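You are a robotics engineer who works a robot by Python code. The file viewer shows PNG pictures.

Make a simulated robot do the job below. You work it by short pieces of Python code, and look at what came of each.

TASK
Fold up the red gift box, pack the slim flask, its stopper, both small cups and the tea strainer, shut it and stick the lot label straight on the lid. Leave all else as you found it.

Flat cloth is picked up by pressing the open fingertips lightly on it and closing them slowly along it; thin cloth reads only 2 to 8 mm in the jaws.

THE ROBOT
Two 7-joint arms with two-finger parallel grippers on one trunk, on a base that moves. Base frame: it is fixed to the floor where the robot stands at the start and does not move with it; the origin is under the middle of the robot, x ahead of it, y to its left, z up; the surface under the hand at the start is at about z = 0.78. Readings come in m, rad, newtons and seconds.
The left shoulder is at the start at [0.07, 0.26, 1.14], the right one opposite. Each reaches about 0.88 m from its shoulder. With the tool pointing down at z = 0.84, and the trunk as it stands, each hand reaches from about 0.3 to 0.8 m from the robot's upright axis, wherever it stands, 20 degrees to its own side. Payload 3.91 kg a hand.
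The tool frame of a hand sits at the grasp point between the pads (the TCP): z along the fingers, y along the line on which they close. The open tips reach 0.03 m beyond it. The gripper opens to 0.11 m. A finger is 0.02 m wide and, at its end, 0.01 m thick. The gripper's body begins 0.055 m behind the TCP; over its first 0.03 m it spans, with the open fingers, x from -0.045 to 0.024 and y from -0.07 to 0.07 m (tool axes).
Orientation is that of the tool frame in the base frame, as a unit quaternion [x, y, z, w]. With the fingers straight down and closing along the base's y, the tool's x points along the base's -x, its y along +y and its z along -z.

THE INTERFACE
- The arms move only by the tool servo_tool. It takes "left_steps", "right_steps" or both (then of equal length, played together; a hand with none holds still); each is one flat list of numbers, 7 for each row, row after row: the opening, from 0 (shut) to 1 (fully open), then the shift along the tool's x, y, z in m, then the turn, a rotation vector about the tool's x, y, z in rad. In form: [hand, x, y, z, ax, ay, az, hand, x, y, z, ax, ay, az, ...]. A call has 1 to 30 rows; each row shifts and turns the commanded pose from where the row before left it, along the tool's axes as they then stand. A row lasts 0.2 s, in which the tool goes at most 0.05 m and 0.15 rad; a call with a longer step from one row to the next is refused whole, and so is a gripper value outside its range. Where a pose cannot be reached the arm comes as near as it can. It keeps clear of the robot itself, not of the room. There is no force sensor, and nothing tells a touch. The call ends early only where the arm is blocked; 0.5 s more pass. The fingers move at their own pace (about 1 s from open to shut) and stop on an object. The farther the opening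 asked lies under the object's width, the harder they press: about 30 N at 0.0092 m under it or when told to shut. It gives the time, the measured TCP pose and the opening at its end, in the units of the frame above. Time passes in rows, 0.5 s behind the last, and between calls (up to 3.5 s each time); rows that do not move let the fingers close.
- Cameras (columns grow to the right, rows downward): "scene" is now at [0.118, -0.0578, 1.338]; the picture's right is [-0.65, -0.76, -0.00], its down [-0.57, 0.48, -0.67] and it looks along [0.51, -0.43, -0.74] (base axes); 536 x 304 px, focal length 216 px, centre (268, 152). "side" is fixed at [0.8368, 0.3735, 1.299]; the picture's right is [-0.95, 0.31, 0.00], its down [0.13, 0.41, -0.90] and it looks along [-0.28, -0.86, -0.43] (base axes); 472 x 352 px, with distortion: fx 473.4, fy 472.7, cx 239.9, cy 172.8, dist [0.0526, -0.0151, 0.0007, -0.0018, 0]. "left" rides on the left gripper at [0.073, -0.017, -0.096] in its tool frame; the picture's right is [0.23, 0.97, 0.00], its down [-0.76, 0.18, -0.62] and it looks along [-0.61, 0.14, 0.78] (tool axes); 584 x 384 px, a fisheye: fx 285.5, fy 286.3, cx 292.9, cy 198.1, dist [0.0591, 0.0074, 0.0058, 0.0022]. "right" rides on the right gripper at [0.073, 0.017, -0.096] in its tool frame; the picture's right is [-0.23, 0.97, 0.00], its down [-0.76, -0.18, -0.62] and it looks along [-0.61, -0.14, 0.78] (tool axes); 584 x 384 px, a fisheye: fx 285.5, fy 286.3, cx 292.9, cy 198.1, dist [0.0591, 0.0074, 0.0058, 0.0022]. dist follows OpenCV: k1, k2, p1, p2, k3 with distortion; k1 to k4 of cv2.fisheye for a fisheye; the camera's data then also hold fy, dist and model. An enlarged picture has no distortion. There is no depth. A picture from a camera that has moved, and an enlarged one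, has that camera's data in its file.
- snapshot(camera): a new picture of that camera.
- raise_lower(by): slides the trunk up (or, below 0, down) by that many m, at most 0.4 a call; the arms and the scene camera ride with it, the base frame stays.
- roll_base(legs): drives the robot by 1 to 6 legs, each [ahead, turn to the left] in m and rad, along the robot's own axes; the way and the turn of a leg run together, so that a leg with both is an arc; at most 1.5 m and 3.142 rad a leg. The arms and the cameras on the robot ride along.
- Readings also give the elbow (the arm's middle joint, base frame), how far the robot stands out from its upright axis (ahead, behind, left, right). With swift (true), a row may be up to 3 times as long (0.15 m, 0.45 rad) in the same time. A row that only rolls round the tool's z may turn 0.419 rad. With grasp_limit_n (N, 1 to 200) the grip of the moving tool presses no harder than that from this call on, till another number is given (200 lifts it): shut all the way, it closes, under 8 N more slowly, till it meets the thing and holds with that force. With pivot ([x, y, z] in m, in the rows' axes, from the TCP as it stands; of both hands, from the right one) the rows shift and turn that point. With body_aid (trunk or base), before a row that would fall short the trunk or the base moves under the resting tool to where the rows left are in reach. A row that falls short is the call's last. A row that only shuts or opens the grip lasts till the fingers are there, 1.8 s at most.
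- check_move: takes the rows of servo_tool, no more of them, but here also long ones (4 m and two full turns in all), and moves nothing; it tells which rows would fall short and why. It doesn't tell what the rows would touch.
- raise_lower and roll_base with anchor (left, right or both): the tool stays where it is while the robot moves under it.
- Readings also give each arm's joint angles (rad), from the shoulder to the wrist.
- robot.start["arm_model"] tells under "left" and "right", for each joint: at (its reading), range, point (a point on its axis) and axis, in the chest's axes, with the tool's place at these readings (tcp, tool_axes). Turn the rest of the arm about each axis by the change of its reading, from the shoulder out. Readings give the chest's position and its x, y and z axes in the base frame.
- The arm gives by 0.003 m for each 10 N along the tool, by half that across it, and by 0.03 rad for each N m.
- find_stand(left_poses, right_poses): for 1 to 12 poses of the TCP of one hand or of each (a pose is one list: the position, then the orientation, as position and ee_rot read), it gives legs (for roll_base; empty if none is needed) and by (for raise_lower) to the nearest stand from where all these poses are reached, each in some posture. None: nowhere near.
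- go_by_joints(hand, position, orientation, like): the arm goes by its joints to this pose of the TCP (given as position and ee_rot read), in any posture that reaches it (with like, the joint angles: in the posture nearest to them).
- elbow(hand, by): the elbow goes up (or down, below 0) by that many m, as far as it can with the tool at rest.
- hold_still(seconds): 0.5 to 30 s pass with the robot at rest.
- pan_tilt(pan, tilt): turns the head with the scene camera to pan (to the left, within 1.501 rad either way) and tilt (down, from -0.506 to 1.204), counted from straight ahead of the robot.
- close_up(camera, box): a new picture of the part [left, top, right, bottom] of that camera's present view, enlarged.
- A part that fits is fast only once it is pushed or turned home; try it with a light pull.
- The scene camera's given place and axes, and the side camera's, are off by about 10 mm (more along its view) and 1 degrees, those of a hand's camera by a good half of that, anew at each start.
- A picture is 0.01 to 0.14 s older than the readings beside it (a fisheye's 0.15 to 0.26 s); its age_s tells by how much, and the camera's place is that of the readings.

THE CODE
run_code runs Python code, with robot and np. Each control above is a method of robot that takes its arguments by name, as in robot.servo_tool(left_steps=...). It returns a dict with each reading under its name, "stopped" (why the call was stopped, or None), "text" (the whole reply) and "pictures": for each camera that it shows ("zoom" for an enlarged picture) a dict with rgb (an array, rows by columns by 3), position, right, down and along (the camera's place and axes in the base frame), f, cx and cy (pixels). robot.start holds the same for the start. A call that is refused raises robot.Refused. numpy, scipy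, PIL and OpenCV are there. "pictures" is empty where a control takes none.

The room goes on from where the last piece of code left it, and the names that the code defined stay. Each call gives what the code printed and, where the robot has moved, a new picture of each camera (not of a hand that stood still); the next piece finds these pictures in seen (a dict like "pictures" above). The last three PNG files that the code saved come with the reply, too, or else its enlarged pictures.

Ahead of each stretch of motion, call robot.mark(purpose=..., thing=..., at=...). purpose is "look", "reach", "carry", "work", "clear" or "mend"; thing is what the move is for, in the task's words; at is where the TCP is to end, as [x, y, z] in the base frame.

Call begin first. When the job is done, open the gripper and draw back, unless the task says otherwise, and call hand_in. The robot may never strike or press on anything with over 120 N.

Request:
begin()

```text
The code runs in /workdir/runs/start0.
time_s: 0.0
left_position: [0.5236, -0.0305, 1.0679]
left_ee_rot: [0.001, 1.0, 0.0, 0.0]
left_width: 0.1101
left_joint angles: [2.361, -0.202, -2.257, 1.421, -0.794, 0.88, -3.007]
left_elbow: [0.3395, 0.1604, 1.3846]
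right_position: [0.4218, -0.43, 1.0965]
right_ee_rot: [0.0, 1.0, -0.001, 0.0]
right_width: 0.1097
right_joint angles: [-0.323, 2.377, 0.422, 2.0, -1.176, 0.66, 2.445]
right_elbow: [0.1866, -0.5128, 1.3987]
trunk travel left (down, up): [-0.65, 0.29]
robot x, y, heading: [0.001, -0.002, -0.002]
stands out: [0.57, 0.284, 0.327, 0.597]
chest position: [-0.0, -0.0003, 1.1403]
chest axes: [[1.0, 0.0, -0.0002], [0.0, 1.0, 0.0002], [0.0002, -0.0002, 1.0]]
head pan, tilt: [-0.703, 0.838]
at 0 s; pictures: scene, right, left, side
```

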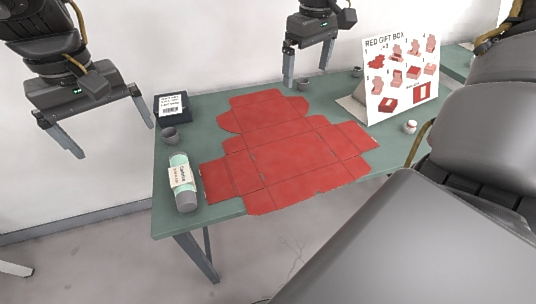

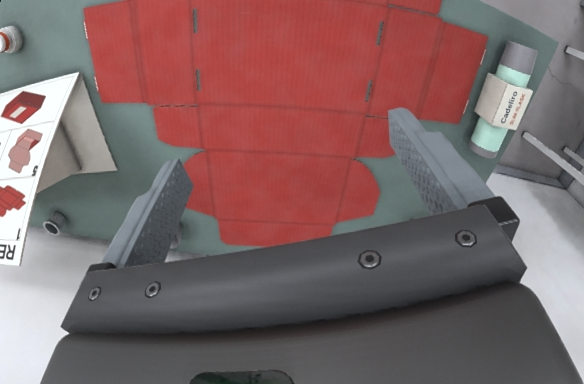

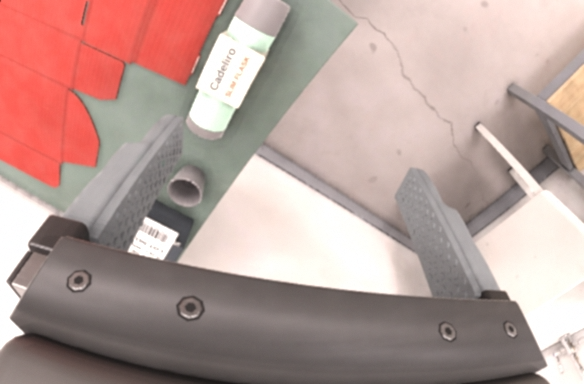

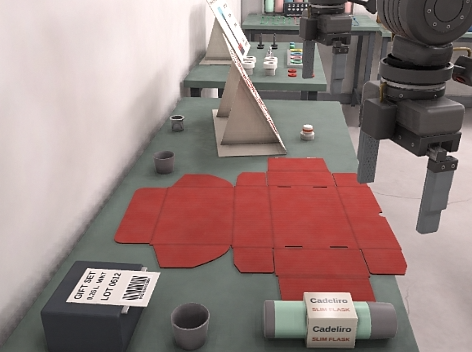

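```python
from PIL import Image
import os
print(os.getcwd())
def sv(p,name,scale=1):
    im=Image.fromarray(np.asarray(p['rgb']).astype(np.uint8))
    if scale!=1: im=im.resize((int(im.width*scale),int(im.height*scale)),Image.LANCZOS)
    im.save(name)
r=robot.close_up(camera='scene',box=[355,25,450,130]); z1=r['pictures']['zoom']; print(z1['rgb'].shape, r['text']); sv(z1,'card.png')
r=robot.close_up(camera='scene',box=[140,70,400,230]); z2=r['pictures']['zoom']; sv(z2,'blank.png')
r=robot.close_up(camera='side',box=[90,100,420,352]); z3=r['pictures']['zoom']; sv(z3,'side.png')
print(robot.start.keys()); 
for k,v in robot.start['pictures'].items(): print(k,{a:b for a,b in v.items() if a!='rgb'})
print(robot.start['arm_model'])
```

```text
/workdir/runs/start0
(304, 536, 3) 2.90 times; it has an f, cx and cy of its own
dict_keys(['stopped', 'text', 'time_s', 'left_position', 'left_ee_rot', 'left_width', 'left_joint angles', 'left_elbow', 'right_position', 'right_ee_rot', 'right_width', 'right_joint angles', 'right_elbow', 'trunk travel left (down, up)', 'robot x, y, heading', 'stands out', 'chest position', 'chest axes', 'head pan, tilt', 'pictures', 'arm_model'])
scene {'position': array([ 0.118 , -0.0578,  1.338 ]), 'right': array([-6.467e-01, -7.627e-01, -1.000e-04]), 'down': array([-0.5669,  0.4808, -0.669 ]), 'along': array([ 0.5103, -0.4326, -0.7433]), 'f': 216.0, 'cx': 268.0, 'cy': 152.0, 'age_s': 0.106}
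right {'position': array([ 0.3488, -0.4129,  1.1908]), 'right': array([0.2281, 0.9736, 0.001 ]), 'down': array([ 0.7607, -0.1788,  0.624 ]), 'along': array([ 0.6078, -0.1415, -0.7814]), 'f': 285.5, 'cx': 292.9, 'cy': 198.1, 'fy': 286.3, 'dist': array([0.0591, 0.0074, 0.0058, 0.0022]), 'model': 'fisheye', 'age_s': 0.203}
left {'position': array([ 0.4502, -0.0479,  1.1633]), 'right': array([-2.266e-01,  9.740e-01,  3.000e-04]), 'down': array([0.7613, 0.1769, 0.6238]), 'along': array([ 0.6075,  0.1415, -0.7816]), 'f': 285.5, 'cx': 292.9, 'cy': 198.1, 'fy': 286.3, 'dist': array([0.0591, 0.0074, 0.0058, 0.0022]), 'model': 'fisheye', 'age_s': 0.155}
side {'position': array([0.8368, 0.3735, 1.299 ]), 'right': array([-0.9521,  0.3058,  0.    ]), 'down': array([ 0.1326,  0.4127, -0.9012]), 'along': array([-0.2756, -0.858 , -0.4335]), 'f': 473.4, 'cx': 239.9, 'cy': 172.8, 'fy': 472.7, 'dist': array([ 0.0526, -0.0151,  0.0007, -0.0018,  0.    ]), 'model': 'radial', 'age_s': 0.121}
{'left': {'at': [2.36056, -0.20246, -2.25706, 1.42052, -0.7943, 0.88034, -3.0072], 'range': [[-1.15192, 2.96706], [-0.40143, 2.56563], [-2.56563, 2.56563], [0.03491, 2.51327], [-1.46608, 1.46608], [-2.00713, 2.00713], [-3.00197, 3.00197]], 'point': [[0.0698, 0.1881, 0.0], [0.0698, 0.2604, 0.0], [0.1481, 0.2376, 0.079], [0.3413, 0.1609, 0.2461], [0.4629, -0.0227, 0.1665], [0.5222, -0.0307, 0.1172], [0.5222, -0.0307, 0.0622]], 'axis': [[0.0, -1.0, 0.0002], [-0.7103, 0.0002, 0.7039], [-0.6895, 0.201, -0.6959], [0.6393, 0.6205, -0.4542], [-0.6307, 0.0852, -0.7713], [0.1341, 0.991, -0.0002], [-0.0006, 0.0003, 1.0]], 'slides': [False, False, False, False, False, False, False], 'tcp': [0.5223, -0.0308, -0.0728], 'tool_axes': [[-1.0, 0.0002, -0.0006], [0.0002, 1.0, -0.0003], [0.0006, -0.0003, -1.0]]}, 'right': {'at':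 [-0.32289, 2.37661, 0.4222, 1.99962, -1.17705, 0.66008, 2.44433], 'range': [[-1.15192, 2.96706], [-0.40143, 2.56563], [-2.56563, 2.56563], [0.03491, 2.51327], [-1.46608, 1.46608], [-2.00713, 2.00713], [-3.00197, 3.00197]], 'point': [[0.0698, -0.1875, 0.0001], [0.0698, -0.2599, 0.0001], [0.0958, -0.3385, 0.0778], [0.186, -0.5127, 0.2584], [0.3843, -0.3993, 0.2072], [0.4208, -0.4298, 0.146], [0.4208, -0.4299, 0.091]], 'axis': [[0.0, -1.0, 0.0002], [-0.9484, 0.0001, 0.3171], [0.2287, -0.6924, 0.6843], [-0.1883, 0.6582, 0.7289], [0.6051, -0.5069, 0.6139], [0.6421, 0.7666, 0.0], [0.0008, -0.0007, -1.0]], 'slides': [False, False, False, False, False, False, False], 'tcp': [0.4209, -0.43, -0.044], 'tool_axes': [[-1.0, 0.0001, -0.0008], [0.0001, 1.0, -0.0007], [0.0008, -0.0007, -1.0]]}}
at 0 s; pictures: card.png, blank.png, side.png
```

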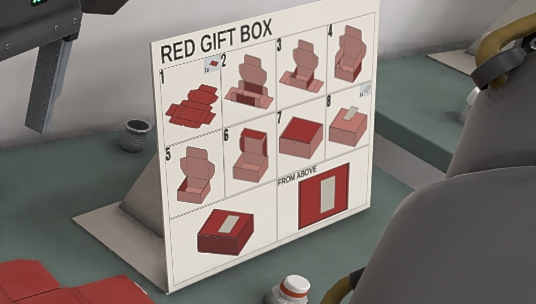

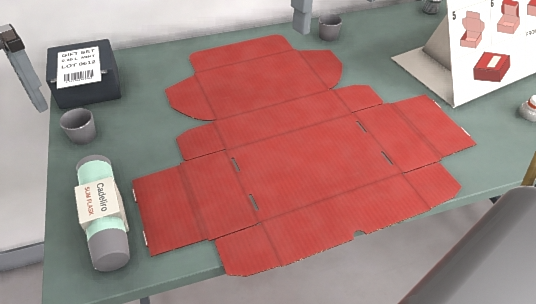

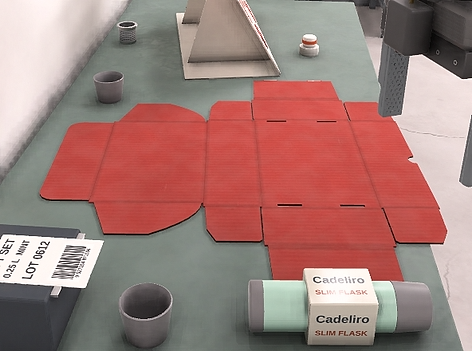

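```python
def zoom(cam,box,name=None,scale=2):
    r=robot.close_up(camera=cam,box=[float(b) for b in box]); z=r['pictures']['zoom']
    if name: sv(z,name,scale)
    return z
zoom('scene',[360,42,410,75],'c1.png')
zoom('scene',[395,30,445,70],'c2.png')
zoom('scene',[360,68,445,124],'c3.png')
```

```text
at 0 s; pictures: c1.png, c2.png, c3.png
```

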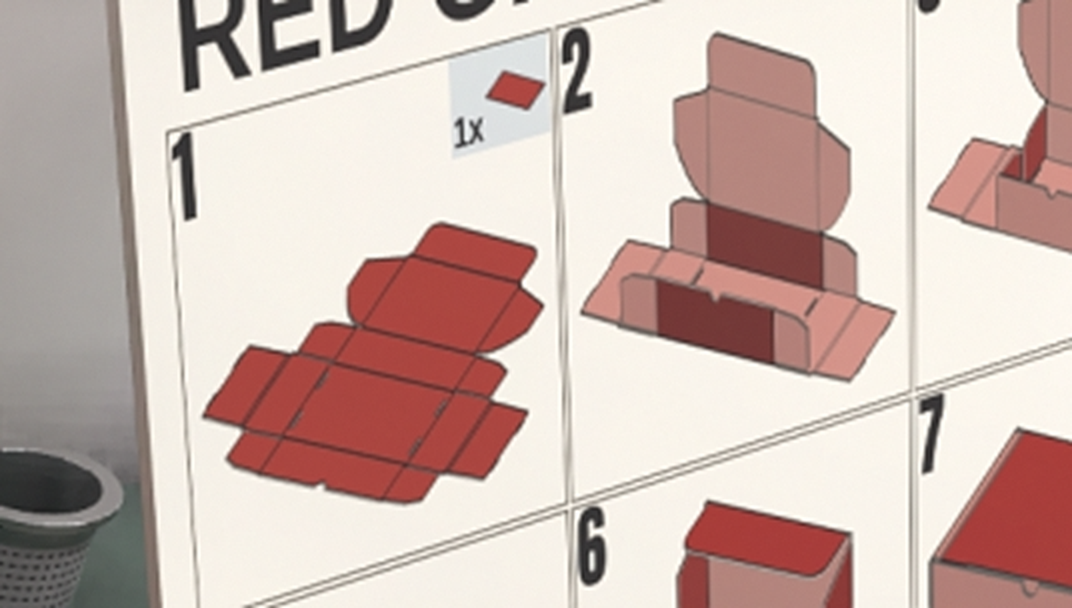

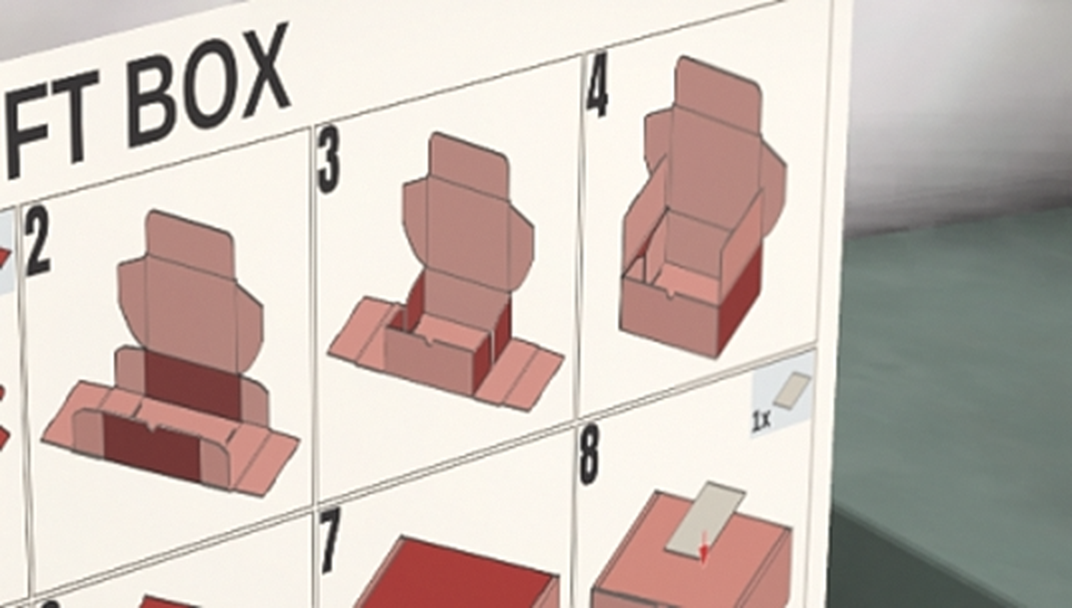

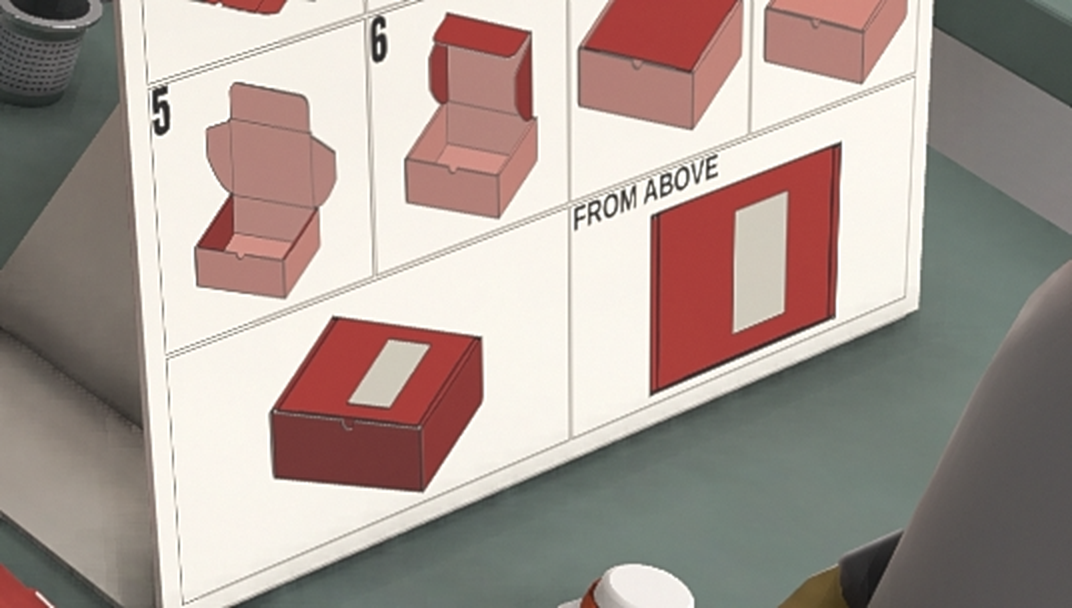

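```python
import cv2
from scipy.spatial.transform import Rotation as Rot
from PIL import ImageDraw
np.set_printoptions(precision=4,suppress=True,linewidth=160)
def camR(p):
    R=np.array([p['right'],p['down'],p['along']],float)
    u,s,vt=np.linalg.svd(R); return u@vt
def proj(p,P):
    P=np.atleast_2d(np.asarray(P,float)); c=(P-np.asarray(p['position']))@camR(p).T
    fx=p['f']; fy=p.get('fy',fx); m=p.get('model')
    if m=='fisheye':
        r=np.hypot(c[:,0],c[:,1]); th=np.arctan2(r,c[:,2]); k=p['dist']
        td=th*(1+k[0]*th**2+k[1]*th**4+k[2]*th**6+k[3]*th**8); s=td/np.maximum(r,1e-9)
        x=c[:,0]*s;y=c[:,1]*s
    else:
        x=c[:,0]/c[:,2];y=c[:,1]/c[:,2]
        if m=='radial':
            k1,k2,p1,p2,k3=p['dist']; r2=x*x+y*y; d=1+k1*r2+k2*r2**2+k3*r2**3
            x,y=x*d+2*p1*x*y+p2*(r2+2*x*x), y*d+p1*(r2+2*y*y)+2*p2*x*y
    return np.c_[x*fx+p['cx'],y*fy+p['cy']]
def ray(p,uv):
    uv=np.atleast_2d(np.asarray(uv,float)); fx=p['f']; fy=p.get('fy',fx); m=p.get('model')
    x=(uv[:,0]-p['cx'])/fx; y=(uv[:,1]-p['cy'])/fy
    if m=='fisheye':
        td=np.hypot(x,y); th=td.copy(); k=p['dist']
        for _ in range(30): th=td/(1+k[0]*th**2+k[1]*th**4+k[2]*th**6+k[3]*th**8)
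        s=np.sin(th)/np.maximum(td,1e-9); d=np.c_[x*s,y*s,np.cos(th)]
    else:
        if m=='radial':
            q=cv2.undistortPoints(np.c_[x,y].reshape(-1,1,2),np.eye(3),np.asarray(p['dist'],float)).reshape(-1,2); x,y=q[:,0],q[:,1]
        d=np.c_[x,y,np.ones_like(x)]
    d=d@camR(p); return d/np.linalg.norm(d,axis=1,keepdims=True)
def onz(p,uv,z):
    d=ray(p,uv); o=np.asarray(p['position']); t=(z-o[2])/d[:,2]; return o+d*t[:,None]
def tri(obs):
    A=np.zeros((3,3));b=np.zeros(3)
    for p,uv in obs:
        d=ray(p,uv)[0]; M=np.eye(3)-np.outer(d,d); A+=M; b+=M@np.asarray(p['position'])
    X=np.linalg.solve(A,b)
    res=[np.linalg.norm(np.cross(X-np.asarray(p['position']),ray(p,uv)[0])) for p,uv in obs]
    return X,np.array(res)
def topmap(p,z,xr=(0.15,0.9),yr=(-0.85,0.0),res=0.001,grid=0.05):
    # picture: up = +x, left = +y
    xs=np.arange(xr[1],xr[0],-res); ys=np.arange(yr[1],yr[0],-res)
    X,Y=np.meshgrid(xs,ys,indexing='ij'); uv=proj(p,np.c_[X.ravel(),Y.ravel(),np.full(X.size,z)]).astype(np.float32)
    im=cv2.remap(np.asarray(p['rgb']).astype(np.uint8),uv[:,0].reshape(X.shape),uv[:,1].reshape(X.shape),cv2.INTER_CUBIC)
    im=Image.fromarray(im); d=ImageDraw.Draw(im)
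    if grid:
        for gx in np.arange(np.ceil(xr[0]/grid)*grid,xr[1],grid):
            v=(xr[1]-gx)/res; d.text((0,v-5),'%.2f'%gx,fill=(255,255,0))
            for gy in np.arange(np.ceil(yr[0]/grid)*grid,yr[1],grid):
                u=(yr[1]-gy)/res; d.line([u-3,v,u+3,v],fill=(255,255,0)); d.line([u,v-3,u,v+3],fill=(255,255,0))
        for gy in np.arange(np.ceil(yr[0]/grid)*grid,yr[1],grid):
            u=(yr[1]-gy)/res; d.text((u-12,0),'%.2f'%gy,fill=(255,255,0))
    return im
S0=robot.start['pictures']
topmap(z2,0.78,xr=(0.2,0.95),yr=(-1.0,0.0)).save('m1.png')
topmap(z3,0.78,xr=(0.2,0.95),yr=(-1.0,0.0)).save('m2.png')
topmap(S0['right'],0.78,xr=(0.2,0.95),yr=(-1.0,0.0)).save('m3.png')
```

```text
at 0 s; pictures: m1.png, m2.png, m3.png
```

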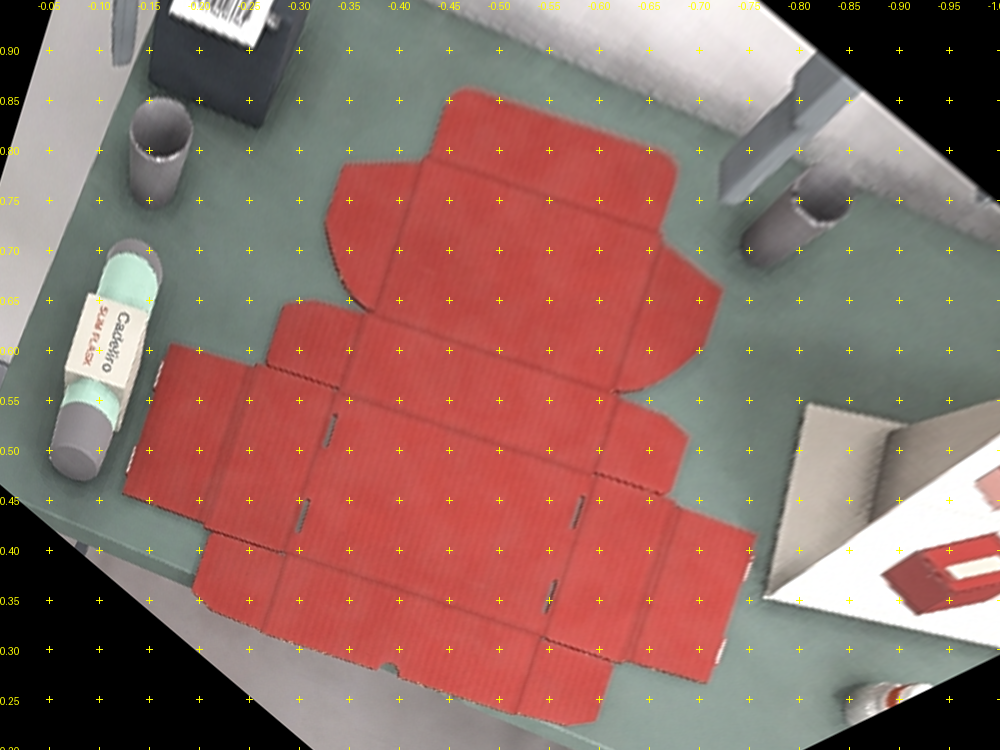

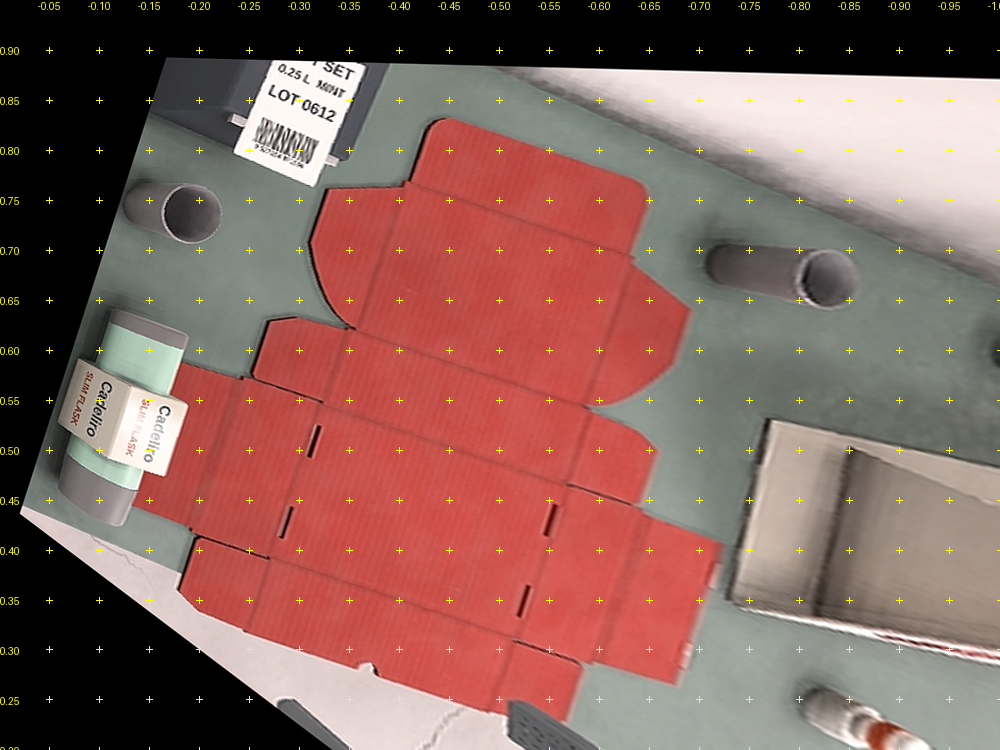

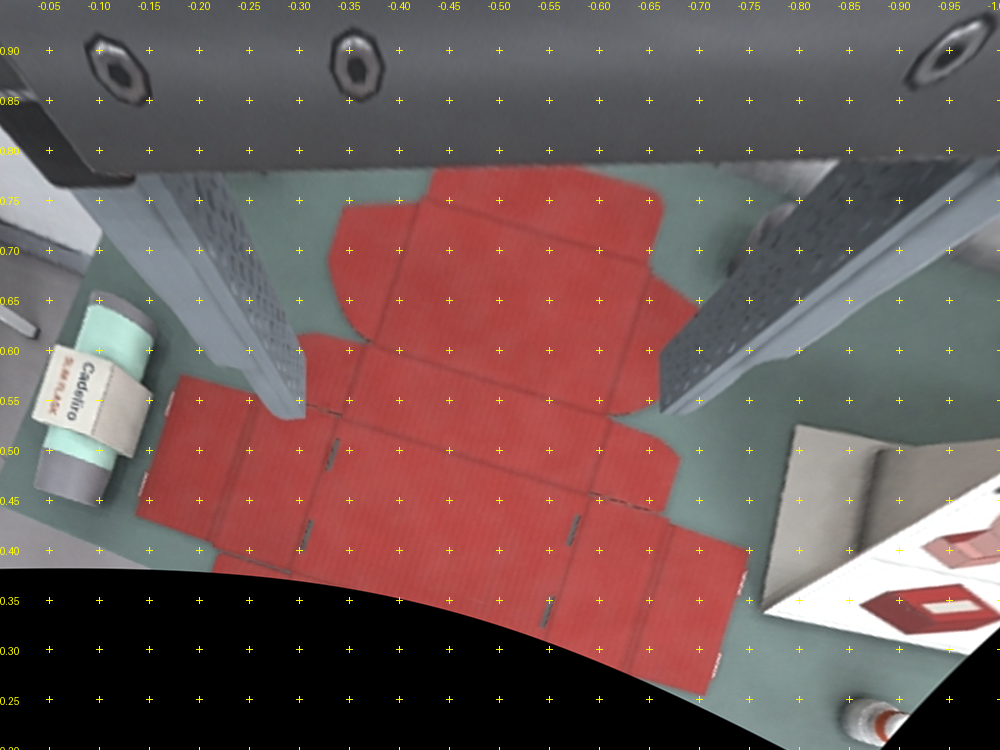

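```python
zoom('side',[105,170,250,278],'a.png')
zoom('side',[300,200,420,290],'b.png')
zoom('side',[250,140,380,237],'c.png')
```

```text
at 0 s; pictures: a.png, b.png, c.png
```

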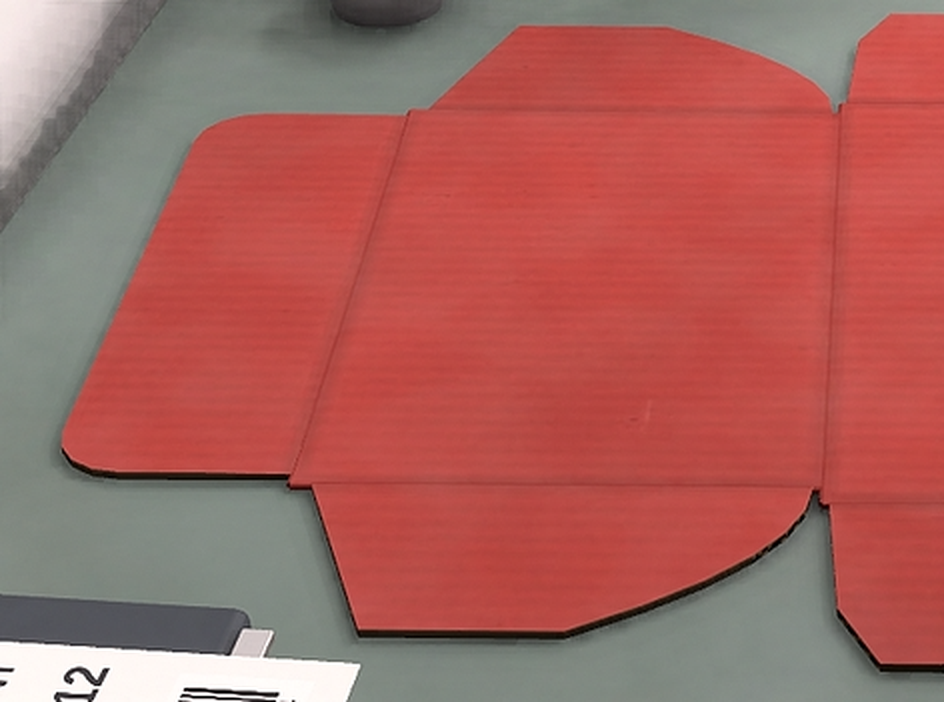

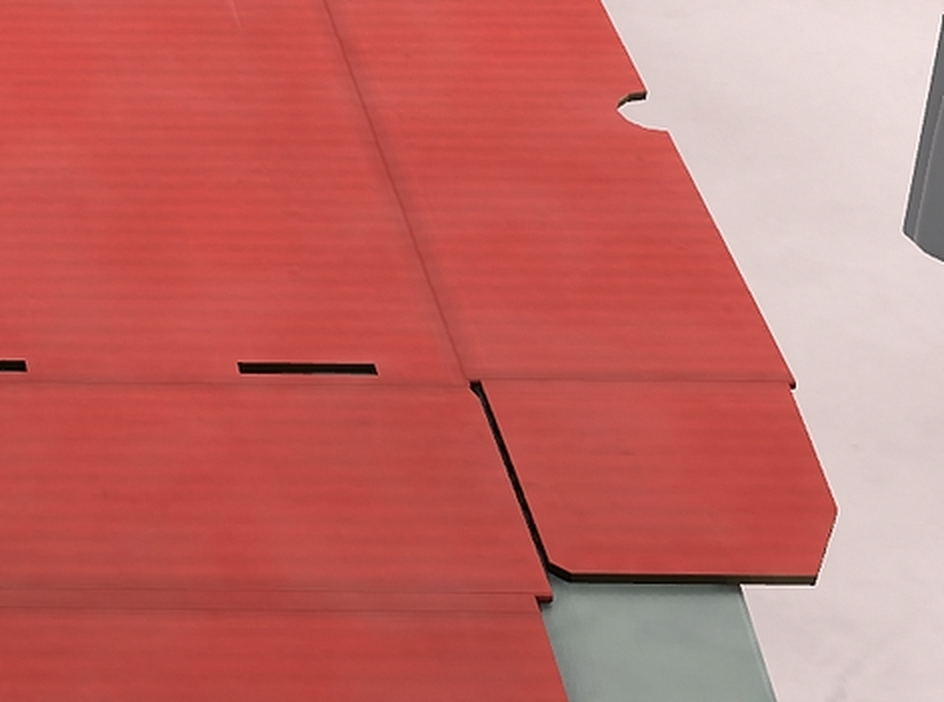

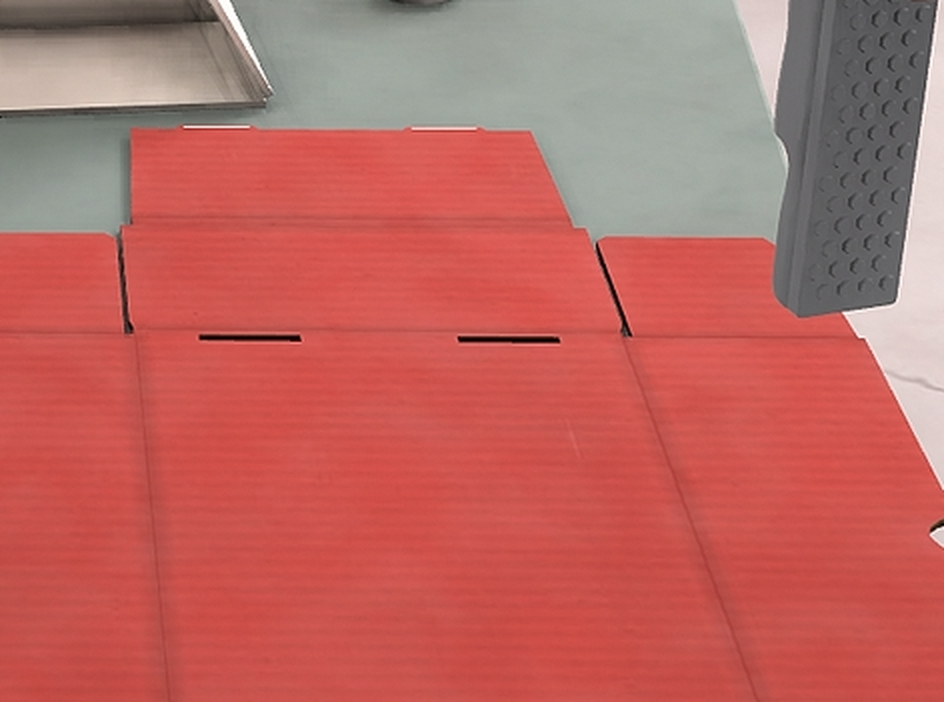

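```python
zoom('scene',[185,150,305,222],'a.png')
zoom('scene',[290,108,410,200],'b.png')
zoom('scene',[205,80,320,145],'c.png')
```

```text
at 0 s; pictures: a.png, b.png, c.png
```

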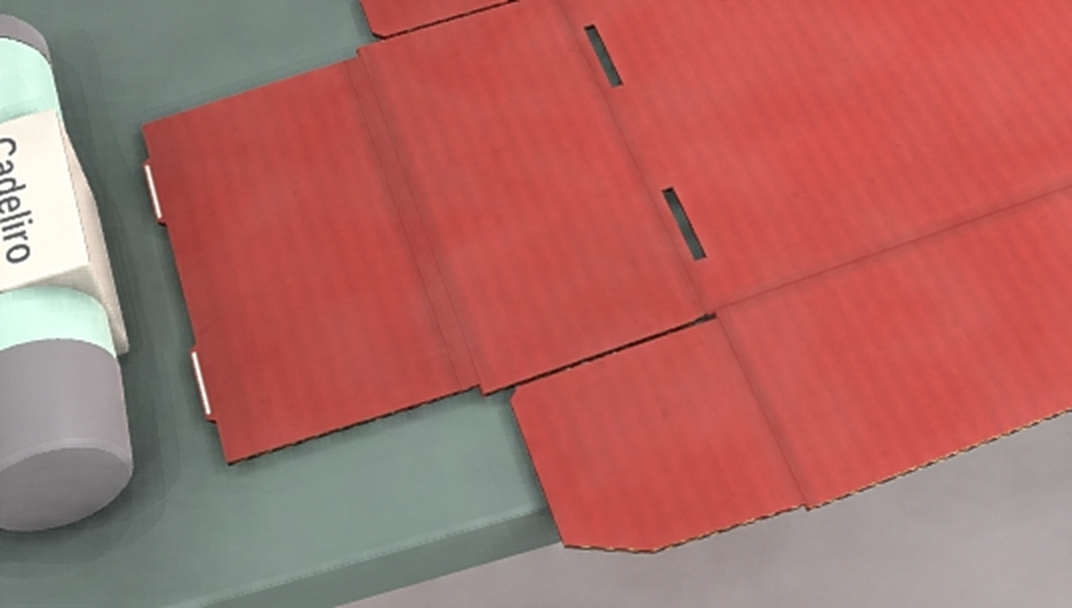

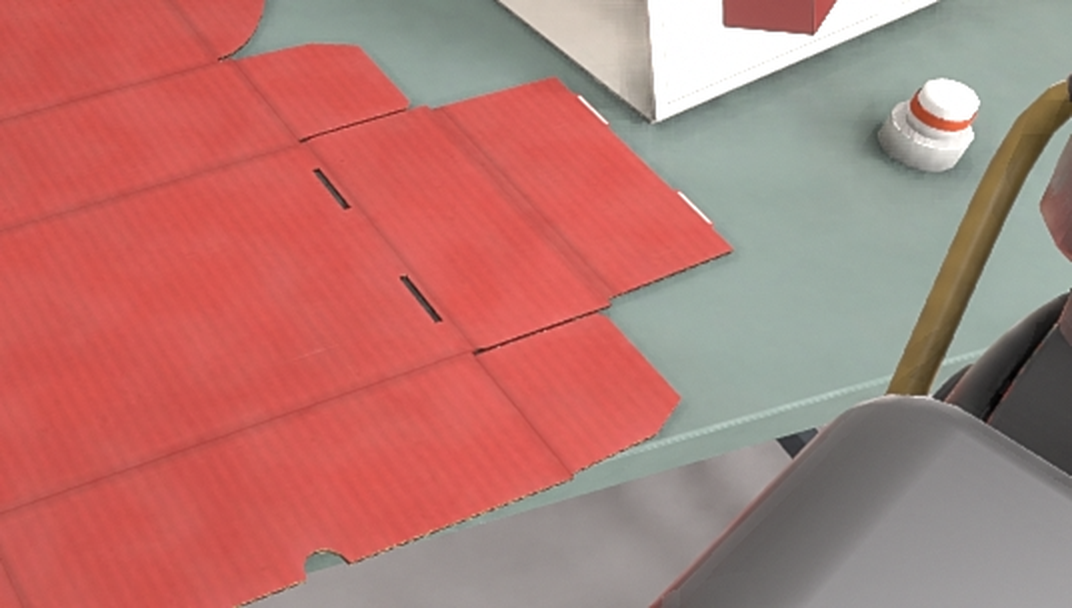

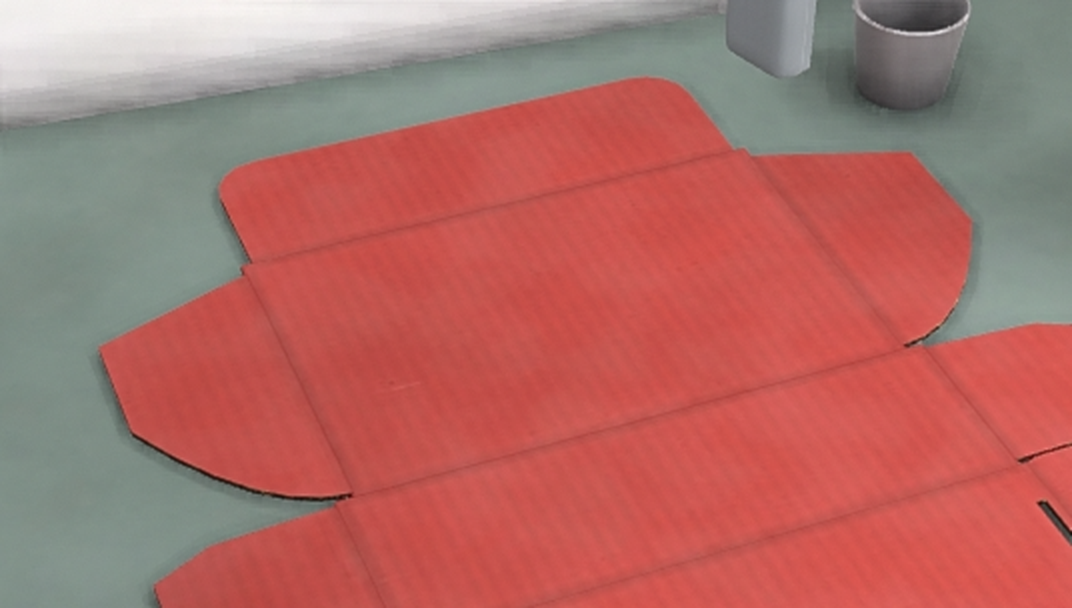

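```python
Z={}
Z['sc_a']=zoom('scene',[185,150,305,222]); Z['sc_b']=zoom('scene',[290,108,410,200]); Z['sc_c']=zoom('scene',[205,80,320,145])
Z['si_a']=zoom('side',[105,170,250,278]); Z['si_b']=zoom('side',[300,200,420,290]); Z['si_c']=zoom('side',[250,140,380,237])
Z['r_a']=zoom('right',[70,0,300,160],'a.png')
Z['r_b']=zoom('right',[300,0,540,160],'b.png')
Z['l_a']=zoom('left',[0,0,290,200],'c.png')
for k in Z: print(k,Z[k]['rgb'].shape,{a:b for a,b in Z[k].items() if a!='rgb'})
```

```text
sc_a (304, 536, 3) {'position': array([ 0.118 , -0.0578,  1.338 ]), 'right': array([-0.6467, -0.7627, -0.0001]), 'down': array([-0.5669,  0.4808, -0.669 ]), 'along': array([ 0.5103, -0.4326, -0.7433]), 'f': 912.0, 'cx': 365.1, 'cy': 8.4, 'age_s': 0.106}
sc_b (304, 536, 3) {'position': array([ 0.118 , -0.0578,  1.338 ]), 'right': array([-0.6467, -0.7627, -0.0001]), 'down': array([-0.5669,  0.4808, -0.669 ]), 'along': array([ 0.5103, -0.4326, -0.7433]), 'f': 713.7, 'cx': -3.0, 'cy': 145.4, 'age_s': 0.106}
sc_c (304, 536, 3) {'position': array([ 0.118 , -0.0578,  1.338 ]), 'right': array([-0.6467, -0.7627, -0.0001]), 'down': array([-0.5669,  0.4808, -0.669 ]), 'along': array([ 0.5103, -0.4326, -0.7433]), 'f': 1006.7, 'cx': 293.6, 'cy': 336.1, 'age_s': 0.106}
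si_a (351, 472, 3) {'position': array([0.8368, 0.3735, 1.299 ]), 'right': array([-0.9521,  0.3058,  0.    ]), 'down': array([ 0.1326,  0.4127, -0.9012]), 'along': array([-0.2756, -0.858 , -0.4335]), 'f': 1538.8, 'cx': 437.5, 'cy': 9.1, 'age_s': 0.121}
si_b (351, 472, 3) {'position': array([0.8368, 0.3735, 1.299 ]), 'right': array([-0.9521,  0.3058,  0.    ]), 'down': array([ 0.1326,  0.4127, -0.9012]), 'along': array([-0.2756, -0.858 , -0.4335]), 'f': 1848.5, 'cx': -230.8, 'cy': -105.7, 'age_s': 0.121}
si_c (351, 472, 3) {'position': array([0.8368, 0.3735, 1.299 ]), 'right': array([-0.9521,  0.3058,  0.    ]), 'down': array([ 0.1326,  0.4127, -0.9012]), 'along': array([-0.2756, -0.858 , -0.4335]), 'f': 1712.0, 'cx': -34.9, 'cy': 118.6, 'age_s': 0.121}
r_a (584, 584, 3) {'position': array([ 0.3488, -0.4129,  1.1908]), 'right': array([0.2281, 0.9736, 0.001 ]), 'down': array([ 0.7607, -0.1788,  0.624 ]), 'along': array([ 0.6078, -0.1415, -0.7814]), 'f': 515.4, 'cx': 569.1, 'cy': 578.5, 'age_s': 0.203}
r_b (584, 584, 3) {'position': array([ 0.3488, -0.4129,  1.1908]), 'right': array([0.2281, 0.9736, 0.001 ]), 'down': array([ 0.7607, -0.1788,  0.624 ]), 'along': array([ 0.6078, -0.1415, -0.7814]), 'f': 462.0, 'cx': -11.8, 'cy': 560.8, 'age_s': 0.203}
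l_a (584, 584, 3) {'position': array([ 0.4502, -0.0479,  1.1633]), 'right': array([-0.2266,  0.974 ,  0.0003]), 'down': array([0.7613, 0.1769, 0.6238]), 'along': array([ 0.6075,  0.1415, -0.7816]), 'f': 271.1, 'cx': 581.2, 'cy': 581.2, 'age_s': 0.155}
at 0 s; pictures: a.png, b.png, c.png
```

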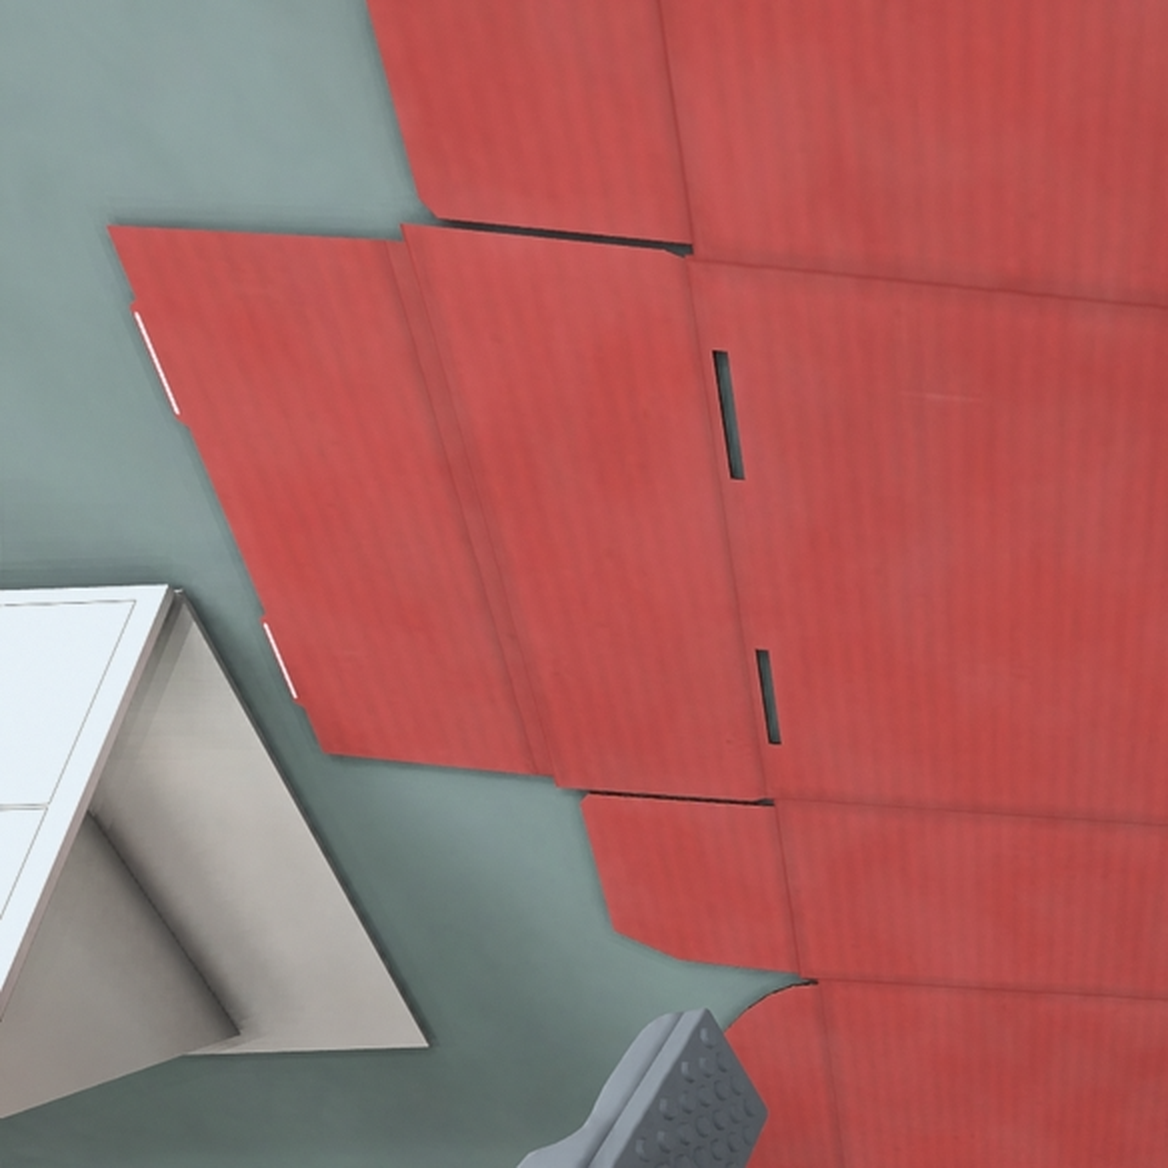

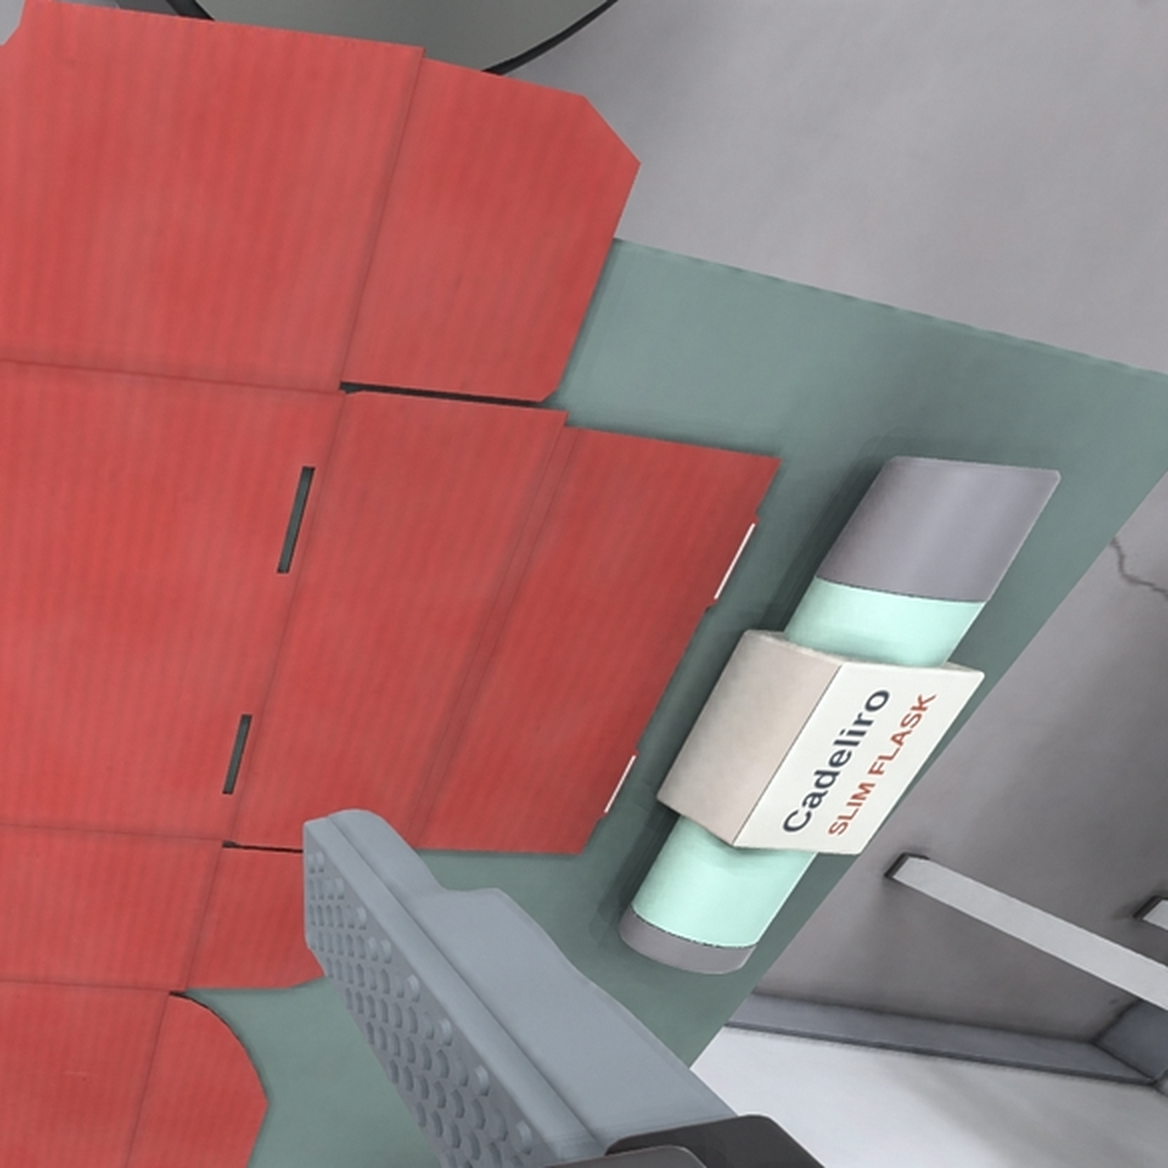

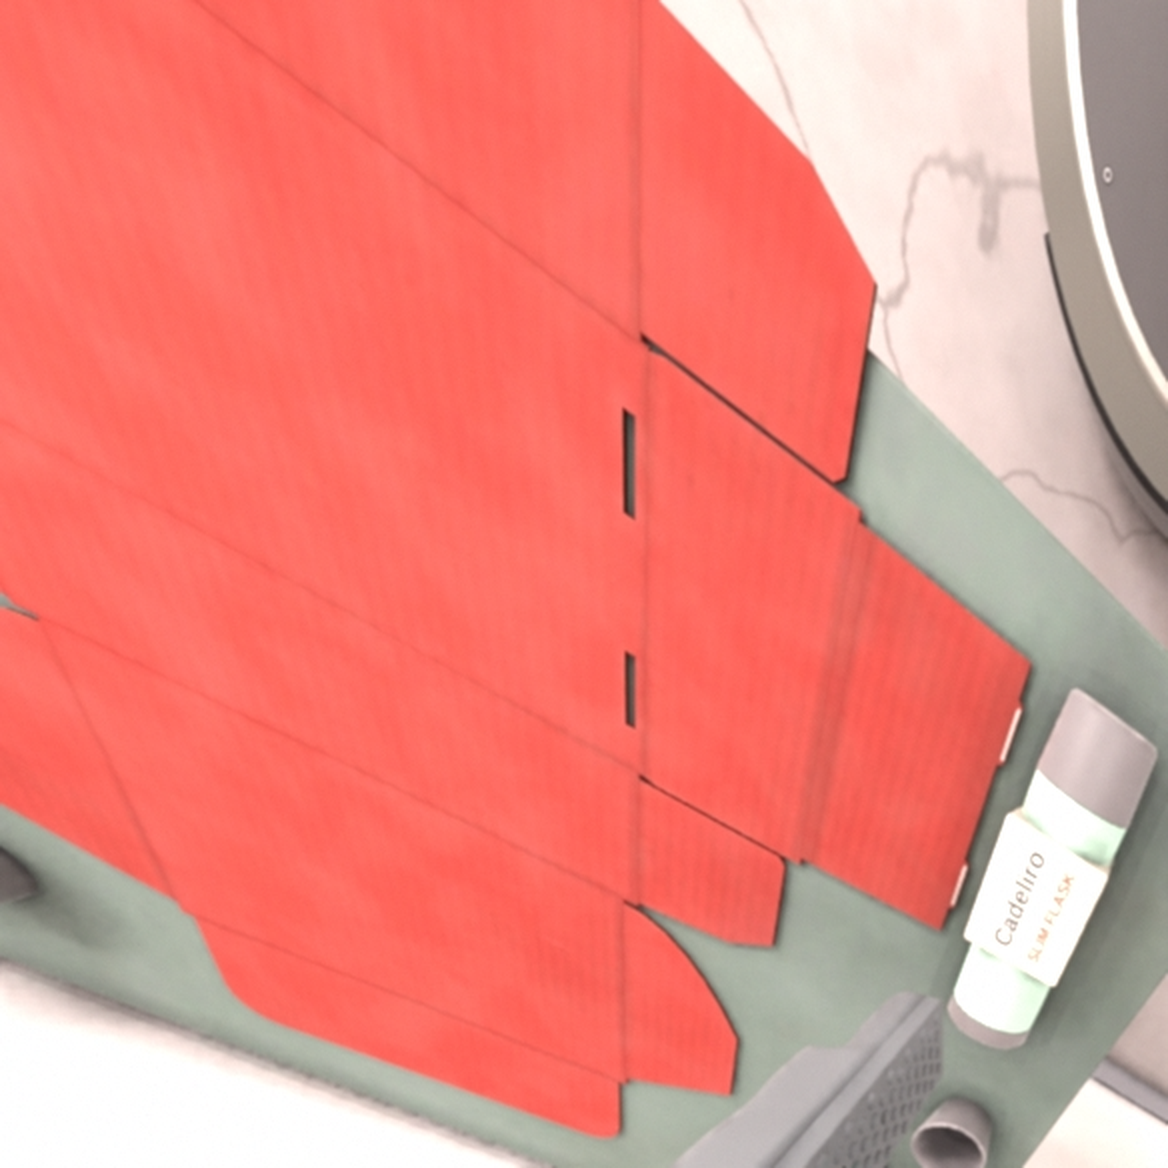

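```python
from scipy.optimize import least_squares
CAMOF={'sc':'scene','si':'side','r':'right','l':'left'}
OBS=[]  # (picture, camera name, point name, uv)
def add(key,pts,scale=2,cam=None):
    p=Z[key]; cam=cam or CAMOF[key.split('_')[0]]
    for n,(u,v) in pts.items(): OBS.append((p,cam,n,np.array([(u+0.5)/scale-0.5,(v+0.5)/scale-0.5])))
add('sc_a',dict(iLB=(143,126),iLF=(228,462),oLF=(483,393),oLB=(358,50),sLB=(603,56),sLF=(684,224),fL=(808,508),eLF1=(564,544),eLF2=(655,550),FL=(716,315)))
add('sc_b',dict(iRB=(556,78),iRF=(732,250),oRB=(428,106),oRF=(611,304),sRB=(332,188.5),sRF=(421,298.5),fR=(573,477),eRF1=(680,398),eRF2=(655,435),FR=(473,352),BR=(299,141),eRB1=(360,46),eRB2=(312,43)))
add('sc_c',dict(lL=(243,267),lR=(745,149),wL1=(100,347),wL2=(132,431),wR1=(912,152),wR2=(972,221),hL=(352,495),hR=(905,345),eLB2=(208,547),eLB1=(155,586),BR=(1019,461)))
add('si_a',dict(lL=(288,483),lR=(409,110),wL1=(358,631),wL2=(566,632),wR1=(519,27),wR2=(667,28),hL=(814,489),hR=(836,113),eLB1=(880,664),eLB2=(838,610),eRB2=(858,40),eRB1=(888,15)))
add('si_b',dict(sLF=(307,368.5),FL=(481,380),fL=(795,384),eLF2=(837,511),eLF1=(816,577),oLF=(552,597)))
add('si_c',dict(iRB=(131,129),iRF=(531,131),oRB=(121,226),oRF=(587,229),sRB=(250,338.5),sRF=(509,340),fR=(865,338),FR=(631,336),BR=(126,333)))
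add('r_a',dict(iRF=(108,225),iRB=(325,753),oRF=(401,224),oRB=(556,786),sRF=(729,415.5),sRB=(768,697),FR=(693,256),BR=(775,804),eRB1=(614,931),eRB2=(678,959),hR=(817,981)))
add('r_b',dict(fL=(424,47),eLF2=(585,97),eLF1=(640,162),FL=(341,387),oLF=(567,411),iLF=(781,459),iLB=(583,853),sLF=(296,520),sLB=(237.5,754.5),BL=(223,846),hL=(170,992),wL2=(268,1103)))
add('l_a',dict(eLF2=(811,163),eLF1=(876,285),FL=(640,337),sLF=(629,463),sLB=(630,690),oLF=(861,513),oLB=(802,863),iLF=(1030,662),iLB=(942,930),BL=(639,778),eLB1=(773,946),eLB2=(735,942),wL2=(738,1040),wL1=(730,1094),lL=(626,1082),hL=(623,901),BR=(39,618)))
CAL={c:np.zeros(6) for c in ['scene','side','left','right']}
def corr(p,cam,e=None):
    e=CAL[cam] if e is None else e
    R=camR(p); q=dict(p); q['position']=np.asarray(p['position'])+e[:3]@R
    R2=Rot.from_rotvec(e[3:]).as_matrix().T@R
    q['right'],q['down'],q['along']=R2; return q
SIG={'scene':(0.008,0.012),'side':(0.008,0.012),'left':(0.004,0.007),'right':(0.004,0.007)}
def bundle(OBS,flat=(),known={},extra=None,verbose=True):
    from collections import defaultdict
    by=defaultdict(list)
    for o in OBS: by[o[2]].append(o)
    names=[n for n in by if (len(by[n])>1 or n in flat) and n not in known]
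    X0=[]
    for n in names:
        if len(by[n])>1: X0.append(tri([(corr(o[0],o[1]),o[3]) for o in by[n]])[0])
        else: o=by[n][0]; X0.append(onz(corr(o[0],o[1]),o[3],0.783)[0])
    cams=list(CAL); groups=defaultdict(list)
    for o in OBS:
        if o[2] in names or o[2] in known: groups[id(o[0])].append(o)
    def unpack(x): return {c:x[6*i:6*i+6] for i,c in enumerate(cams)},dict(zip(names,x[25:].reshape(-1,3))),x[24]
    def f(x):
        E,P,zf=unpack(x); P={**P,**known}; r=[]
        for g in groups.values():
            q=corr(g[0][0],g[0][1],E[g[0][1]])
            r.append(((proj(q,[P[o[2]] for o in g])-np.array([o[3] for o in g]))/0.7).ravel())
        for c in cams: r.append(E[c][:3]/SIG[c][0]); r.append(E[c][3:]/SIG[c][1])
        r.append(np.array([(P[n][2]-zf)/0.0003 for n in flat if n in P]+[(zf-0.783)/0.006]))
        if extra: r.append(extra(P,zf))
        return np.concatenate(r)
    x0=np.r_[np.concatenate([CAL[c] for c in cams]),0.783,np.ravel(X0)]
    s=least_squares(f,x0,loss='soft_l1',f_scale=2,x_scale=0.01)
    E,P,zf=unpack(s.x); C=np.linalg.pinv(s.jac.T@s.jac)
    if verbose:
        print('rms',np.sqrt(np.mean(s.fun**2)),'zf',zf,'+-',np.sqrt(C[24,24]),'pt sd',np.sqrt(np.diag(C)[25:28]))
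        for c in cams: print(c,E[c])
    return E,P,zf
flat=['sLB','sLF','sRB','sRF','FL','FR','BL','BR']
E,P,zf=bundle(OBS,flat)
CAL.update(E)
c0=np.mean([P[n] for n in ['sLB','sLF','sRB','sRF']],0)
vv=(P['sLB']+P['sLF']-P['sRB']-P['sRF']); yaw=np.arctan2(-vv[0],vv[1]); print(c0,np.degrees(yaw))
Rb=Rot.from_euler('z',yaw).as_matrix()
for n in sorted(P): print(n,((P[n]-c0)@Rb*1000).round(1))
```

```text
rms 9.439432992143626 zf 0.7857983584954065 +- 0.004445772703424296 pt sd [0.0041 0.0043 0.0047]
scene [ 0.0047  0.0021  0.0111 -0.0023  0.0147 -0.0085]
side [ 0.0075 -0.0076  0.0099  0.0098 -0.0094 -0.004 ]
left [ 0.0161  0.0006  0.0339  0.058  -0.0723 -0.0525]
right [-0.0059  0.004  -0.0059 -0.0097 -0.0021  0.0084]
[ 0.42   -0.4446  0.7858] -17.841816759974062
BL [ 84.7 129.6   0.2]
BR [  84.9 -130.2   -0.5]
FL [-84.  131.2  -0. ]
FR [ -82.8 -130.2    0. ]
eLB1 [144.9 207.2  -1.6]
eLB2 [157.  183.4  -1. ]
eLF1 [-143.1  208.9   -2.4]
eLF2 [-155.9  183.3   -1.8]
eRB1 [ 145.7 -209.1   -0.2]
eRB2 [ 157.1 -183.2    1.1]
fL [-161.5  131.5   -1.9]
fR [-162.1 -129.8   -0.2]
hL [165.2 122.4  -1.3]
hR [ 164.6 -123.4    0.1]
iLB [ 76.5 300.9  -3. ]
iLF [-73.5 301.9  -4.9]
iRB [  75.8 -301.2    0.9]
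iRF [ -76.4 -300.5    1.1]
lL [322.9 120.7  -1.5]
lR [ 322.9 -124.1   -0.3]
oLB [ 83.6 215.6  -3.2]
oLF [-81.5 216.1  -2.6]
oRB [  82.9 -216.1   -0. ]
oRF [ -83.2 -214.9    0.3]
sLB [ 43.  126.7   0.1]
sLF [-43.  127.   -0.1]
sRB [  43.3 -127.1    0. ]
sRF [ -43.3 -126.7    0. ]
wL1 [290.4 192.8  -1.9]
wL2 [232.5 193.6  -1.3]
wR1 [ 290.4 -195.9    0.3]
wR2 [ 232.2 -194.9    0.4]
at 0 s; pictures: none, as the robot has not moved
```

```python
for c in CAL: CAL[c]=np.zeros(6)
O2=[o for o in OBS if o[1]!='left']
E,P,zf=bundle(O2,flat)
for o in OBS:
    r=proj(corr(o[0],o[1],E[o[1]]),P[o[2]])[0]-o[3]
    if np.abs(r).max()>1.2: print(o[1],o[2],r.round(1),o[3])
c0=np.mean([P[n] for n in ['sLB','sLF','sRB','sRF']],0)
vv=(P['sLB']+P['sLF']-P['sRB']-P['sRF']); yaw=np.arctan2(-vv[0],vv[1]); print(c0,np.degrees(yaw))
Rb=Rot.from_euler('z',yaw).as_matrix()
for n in sorted(P): print(n,((P[n]-c0)@Rb*1000).round(1))
```

```text
rms 0.5747229581189511 zf 0.7796508420283561 +- 0.004140036056902285 pt sd [0.0043 0.0037 0.0044]
scene [-0.0006  0.0057  0.0105 -0.0037  0.0088 -0.0061]
side [ 0.0031 -0.0035 -0.0016  0.0052 -0.0084 -0.0055]
left [ 0. -0.  0.  0.  0. -0.]
right [ 0.0001  0.0022 -0.0023 -0.0133  0.0038  0.0112]
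Traceback (most recent call last):
  File "code8", line 6, in <module>
    r=proj(corr(o[0],o[1],E[o[1]]),P[o[2]])[0]-o[3]
                                   ~^^^^^^
KeyError: 'oLB'
at 0 s; pictures: none, as the robot has not moved
```

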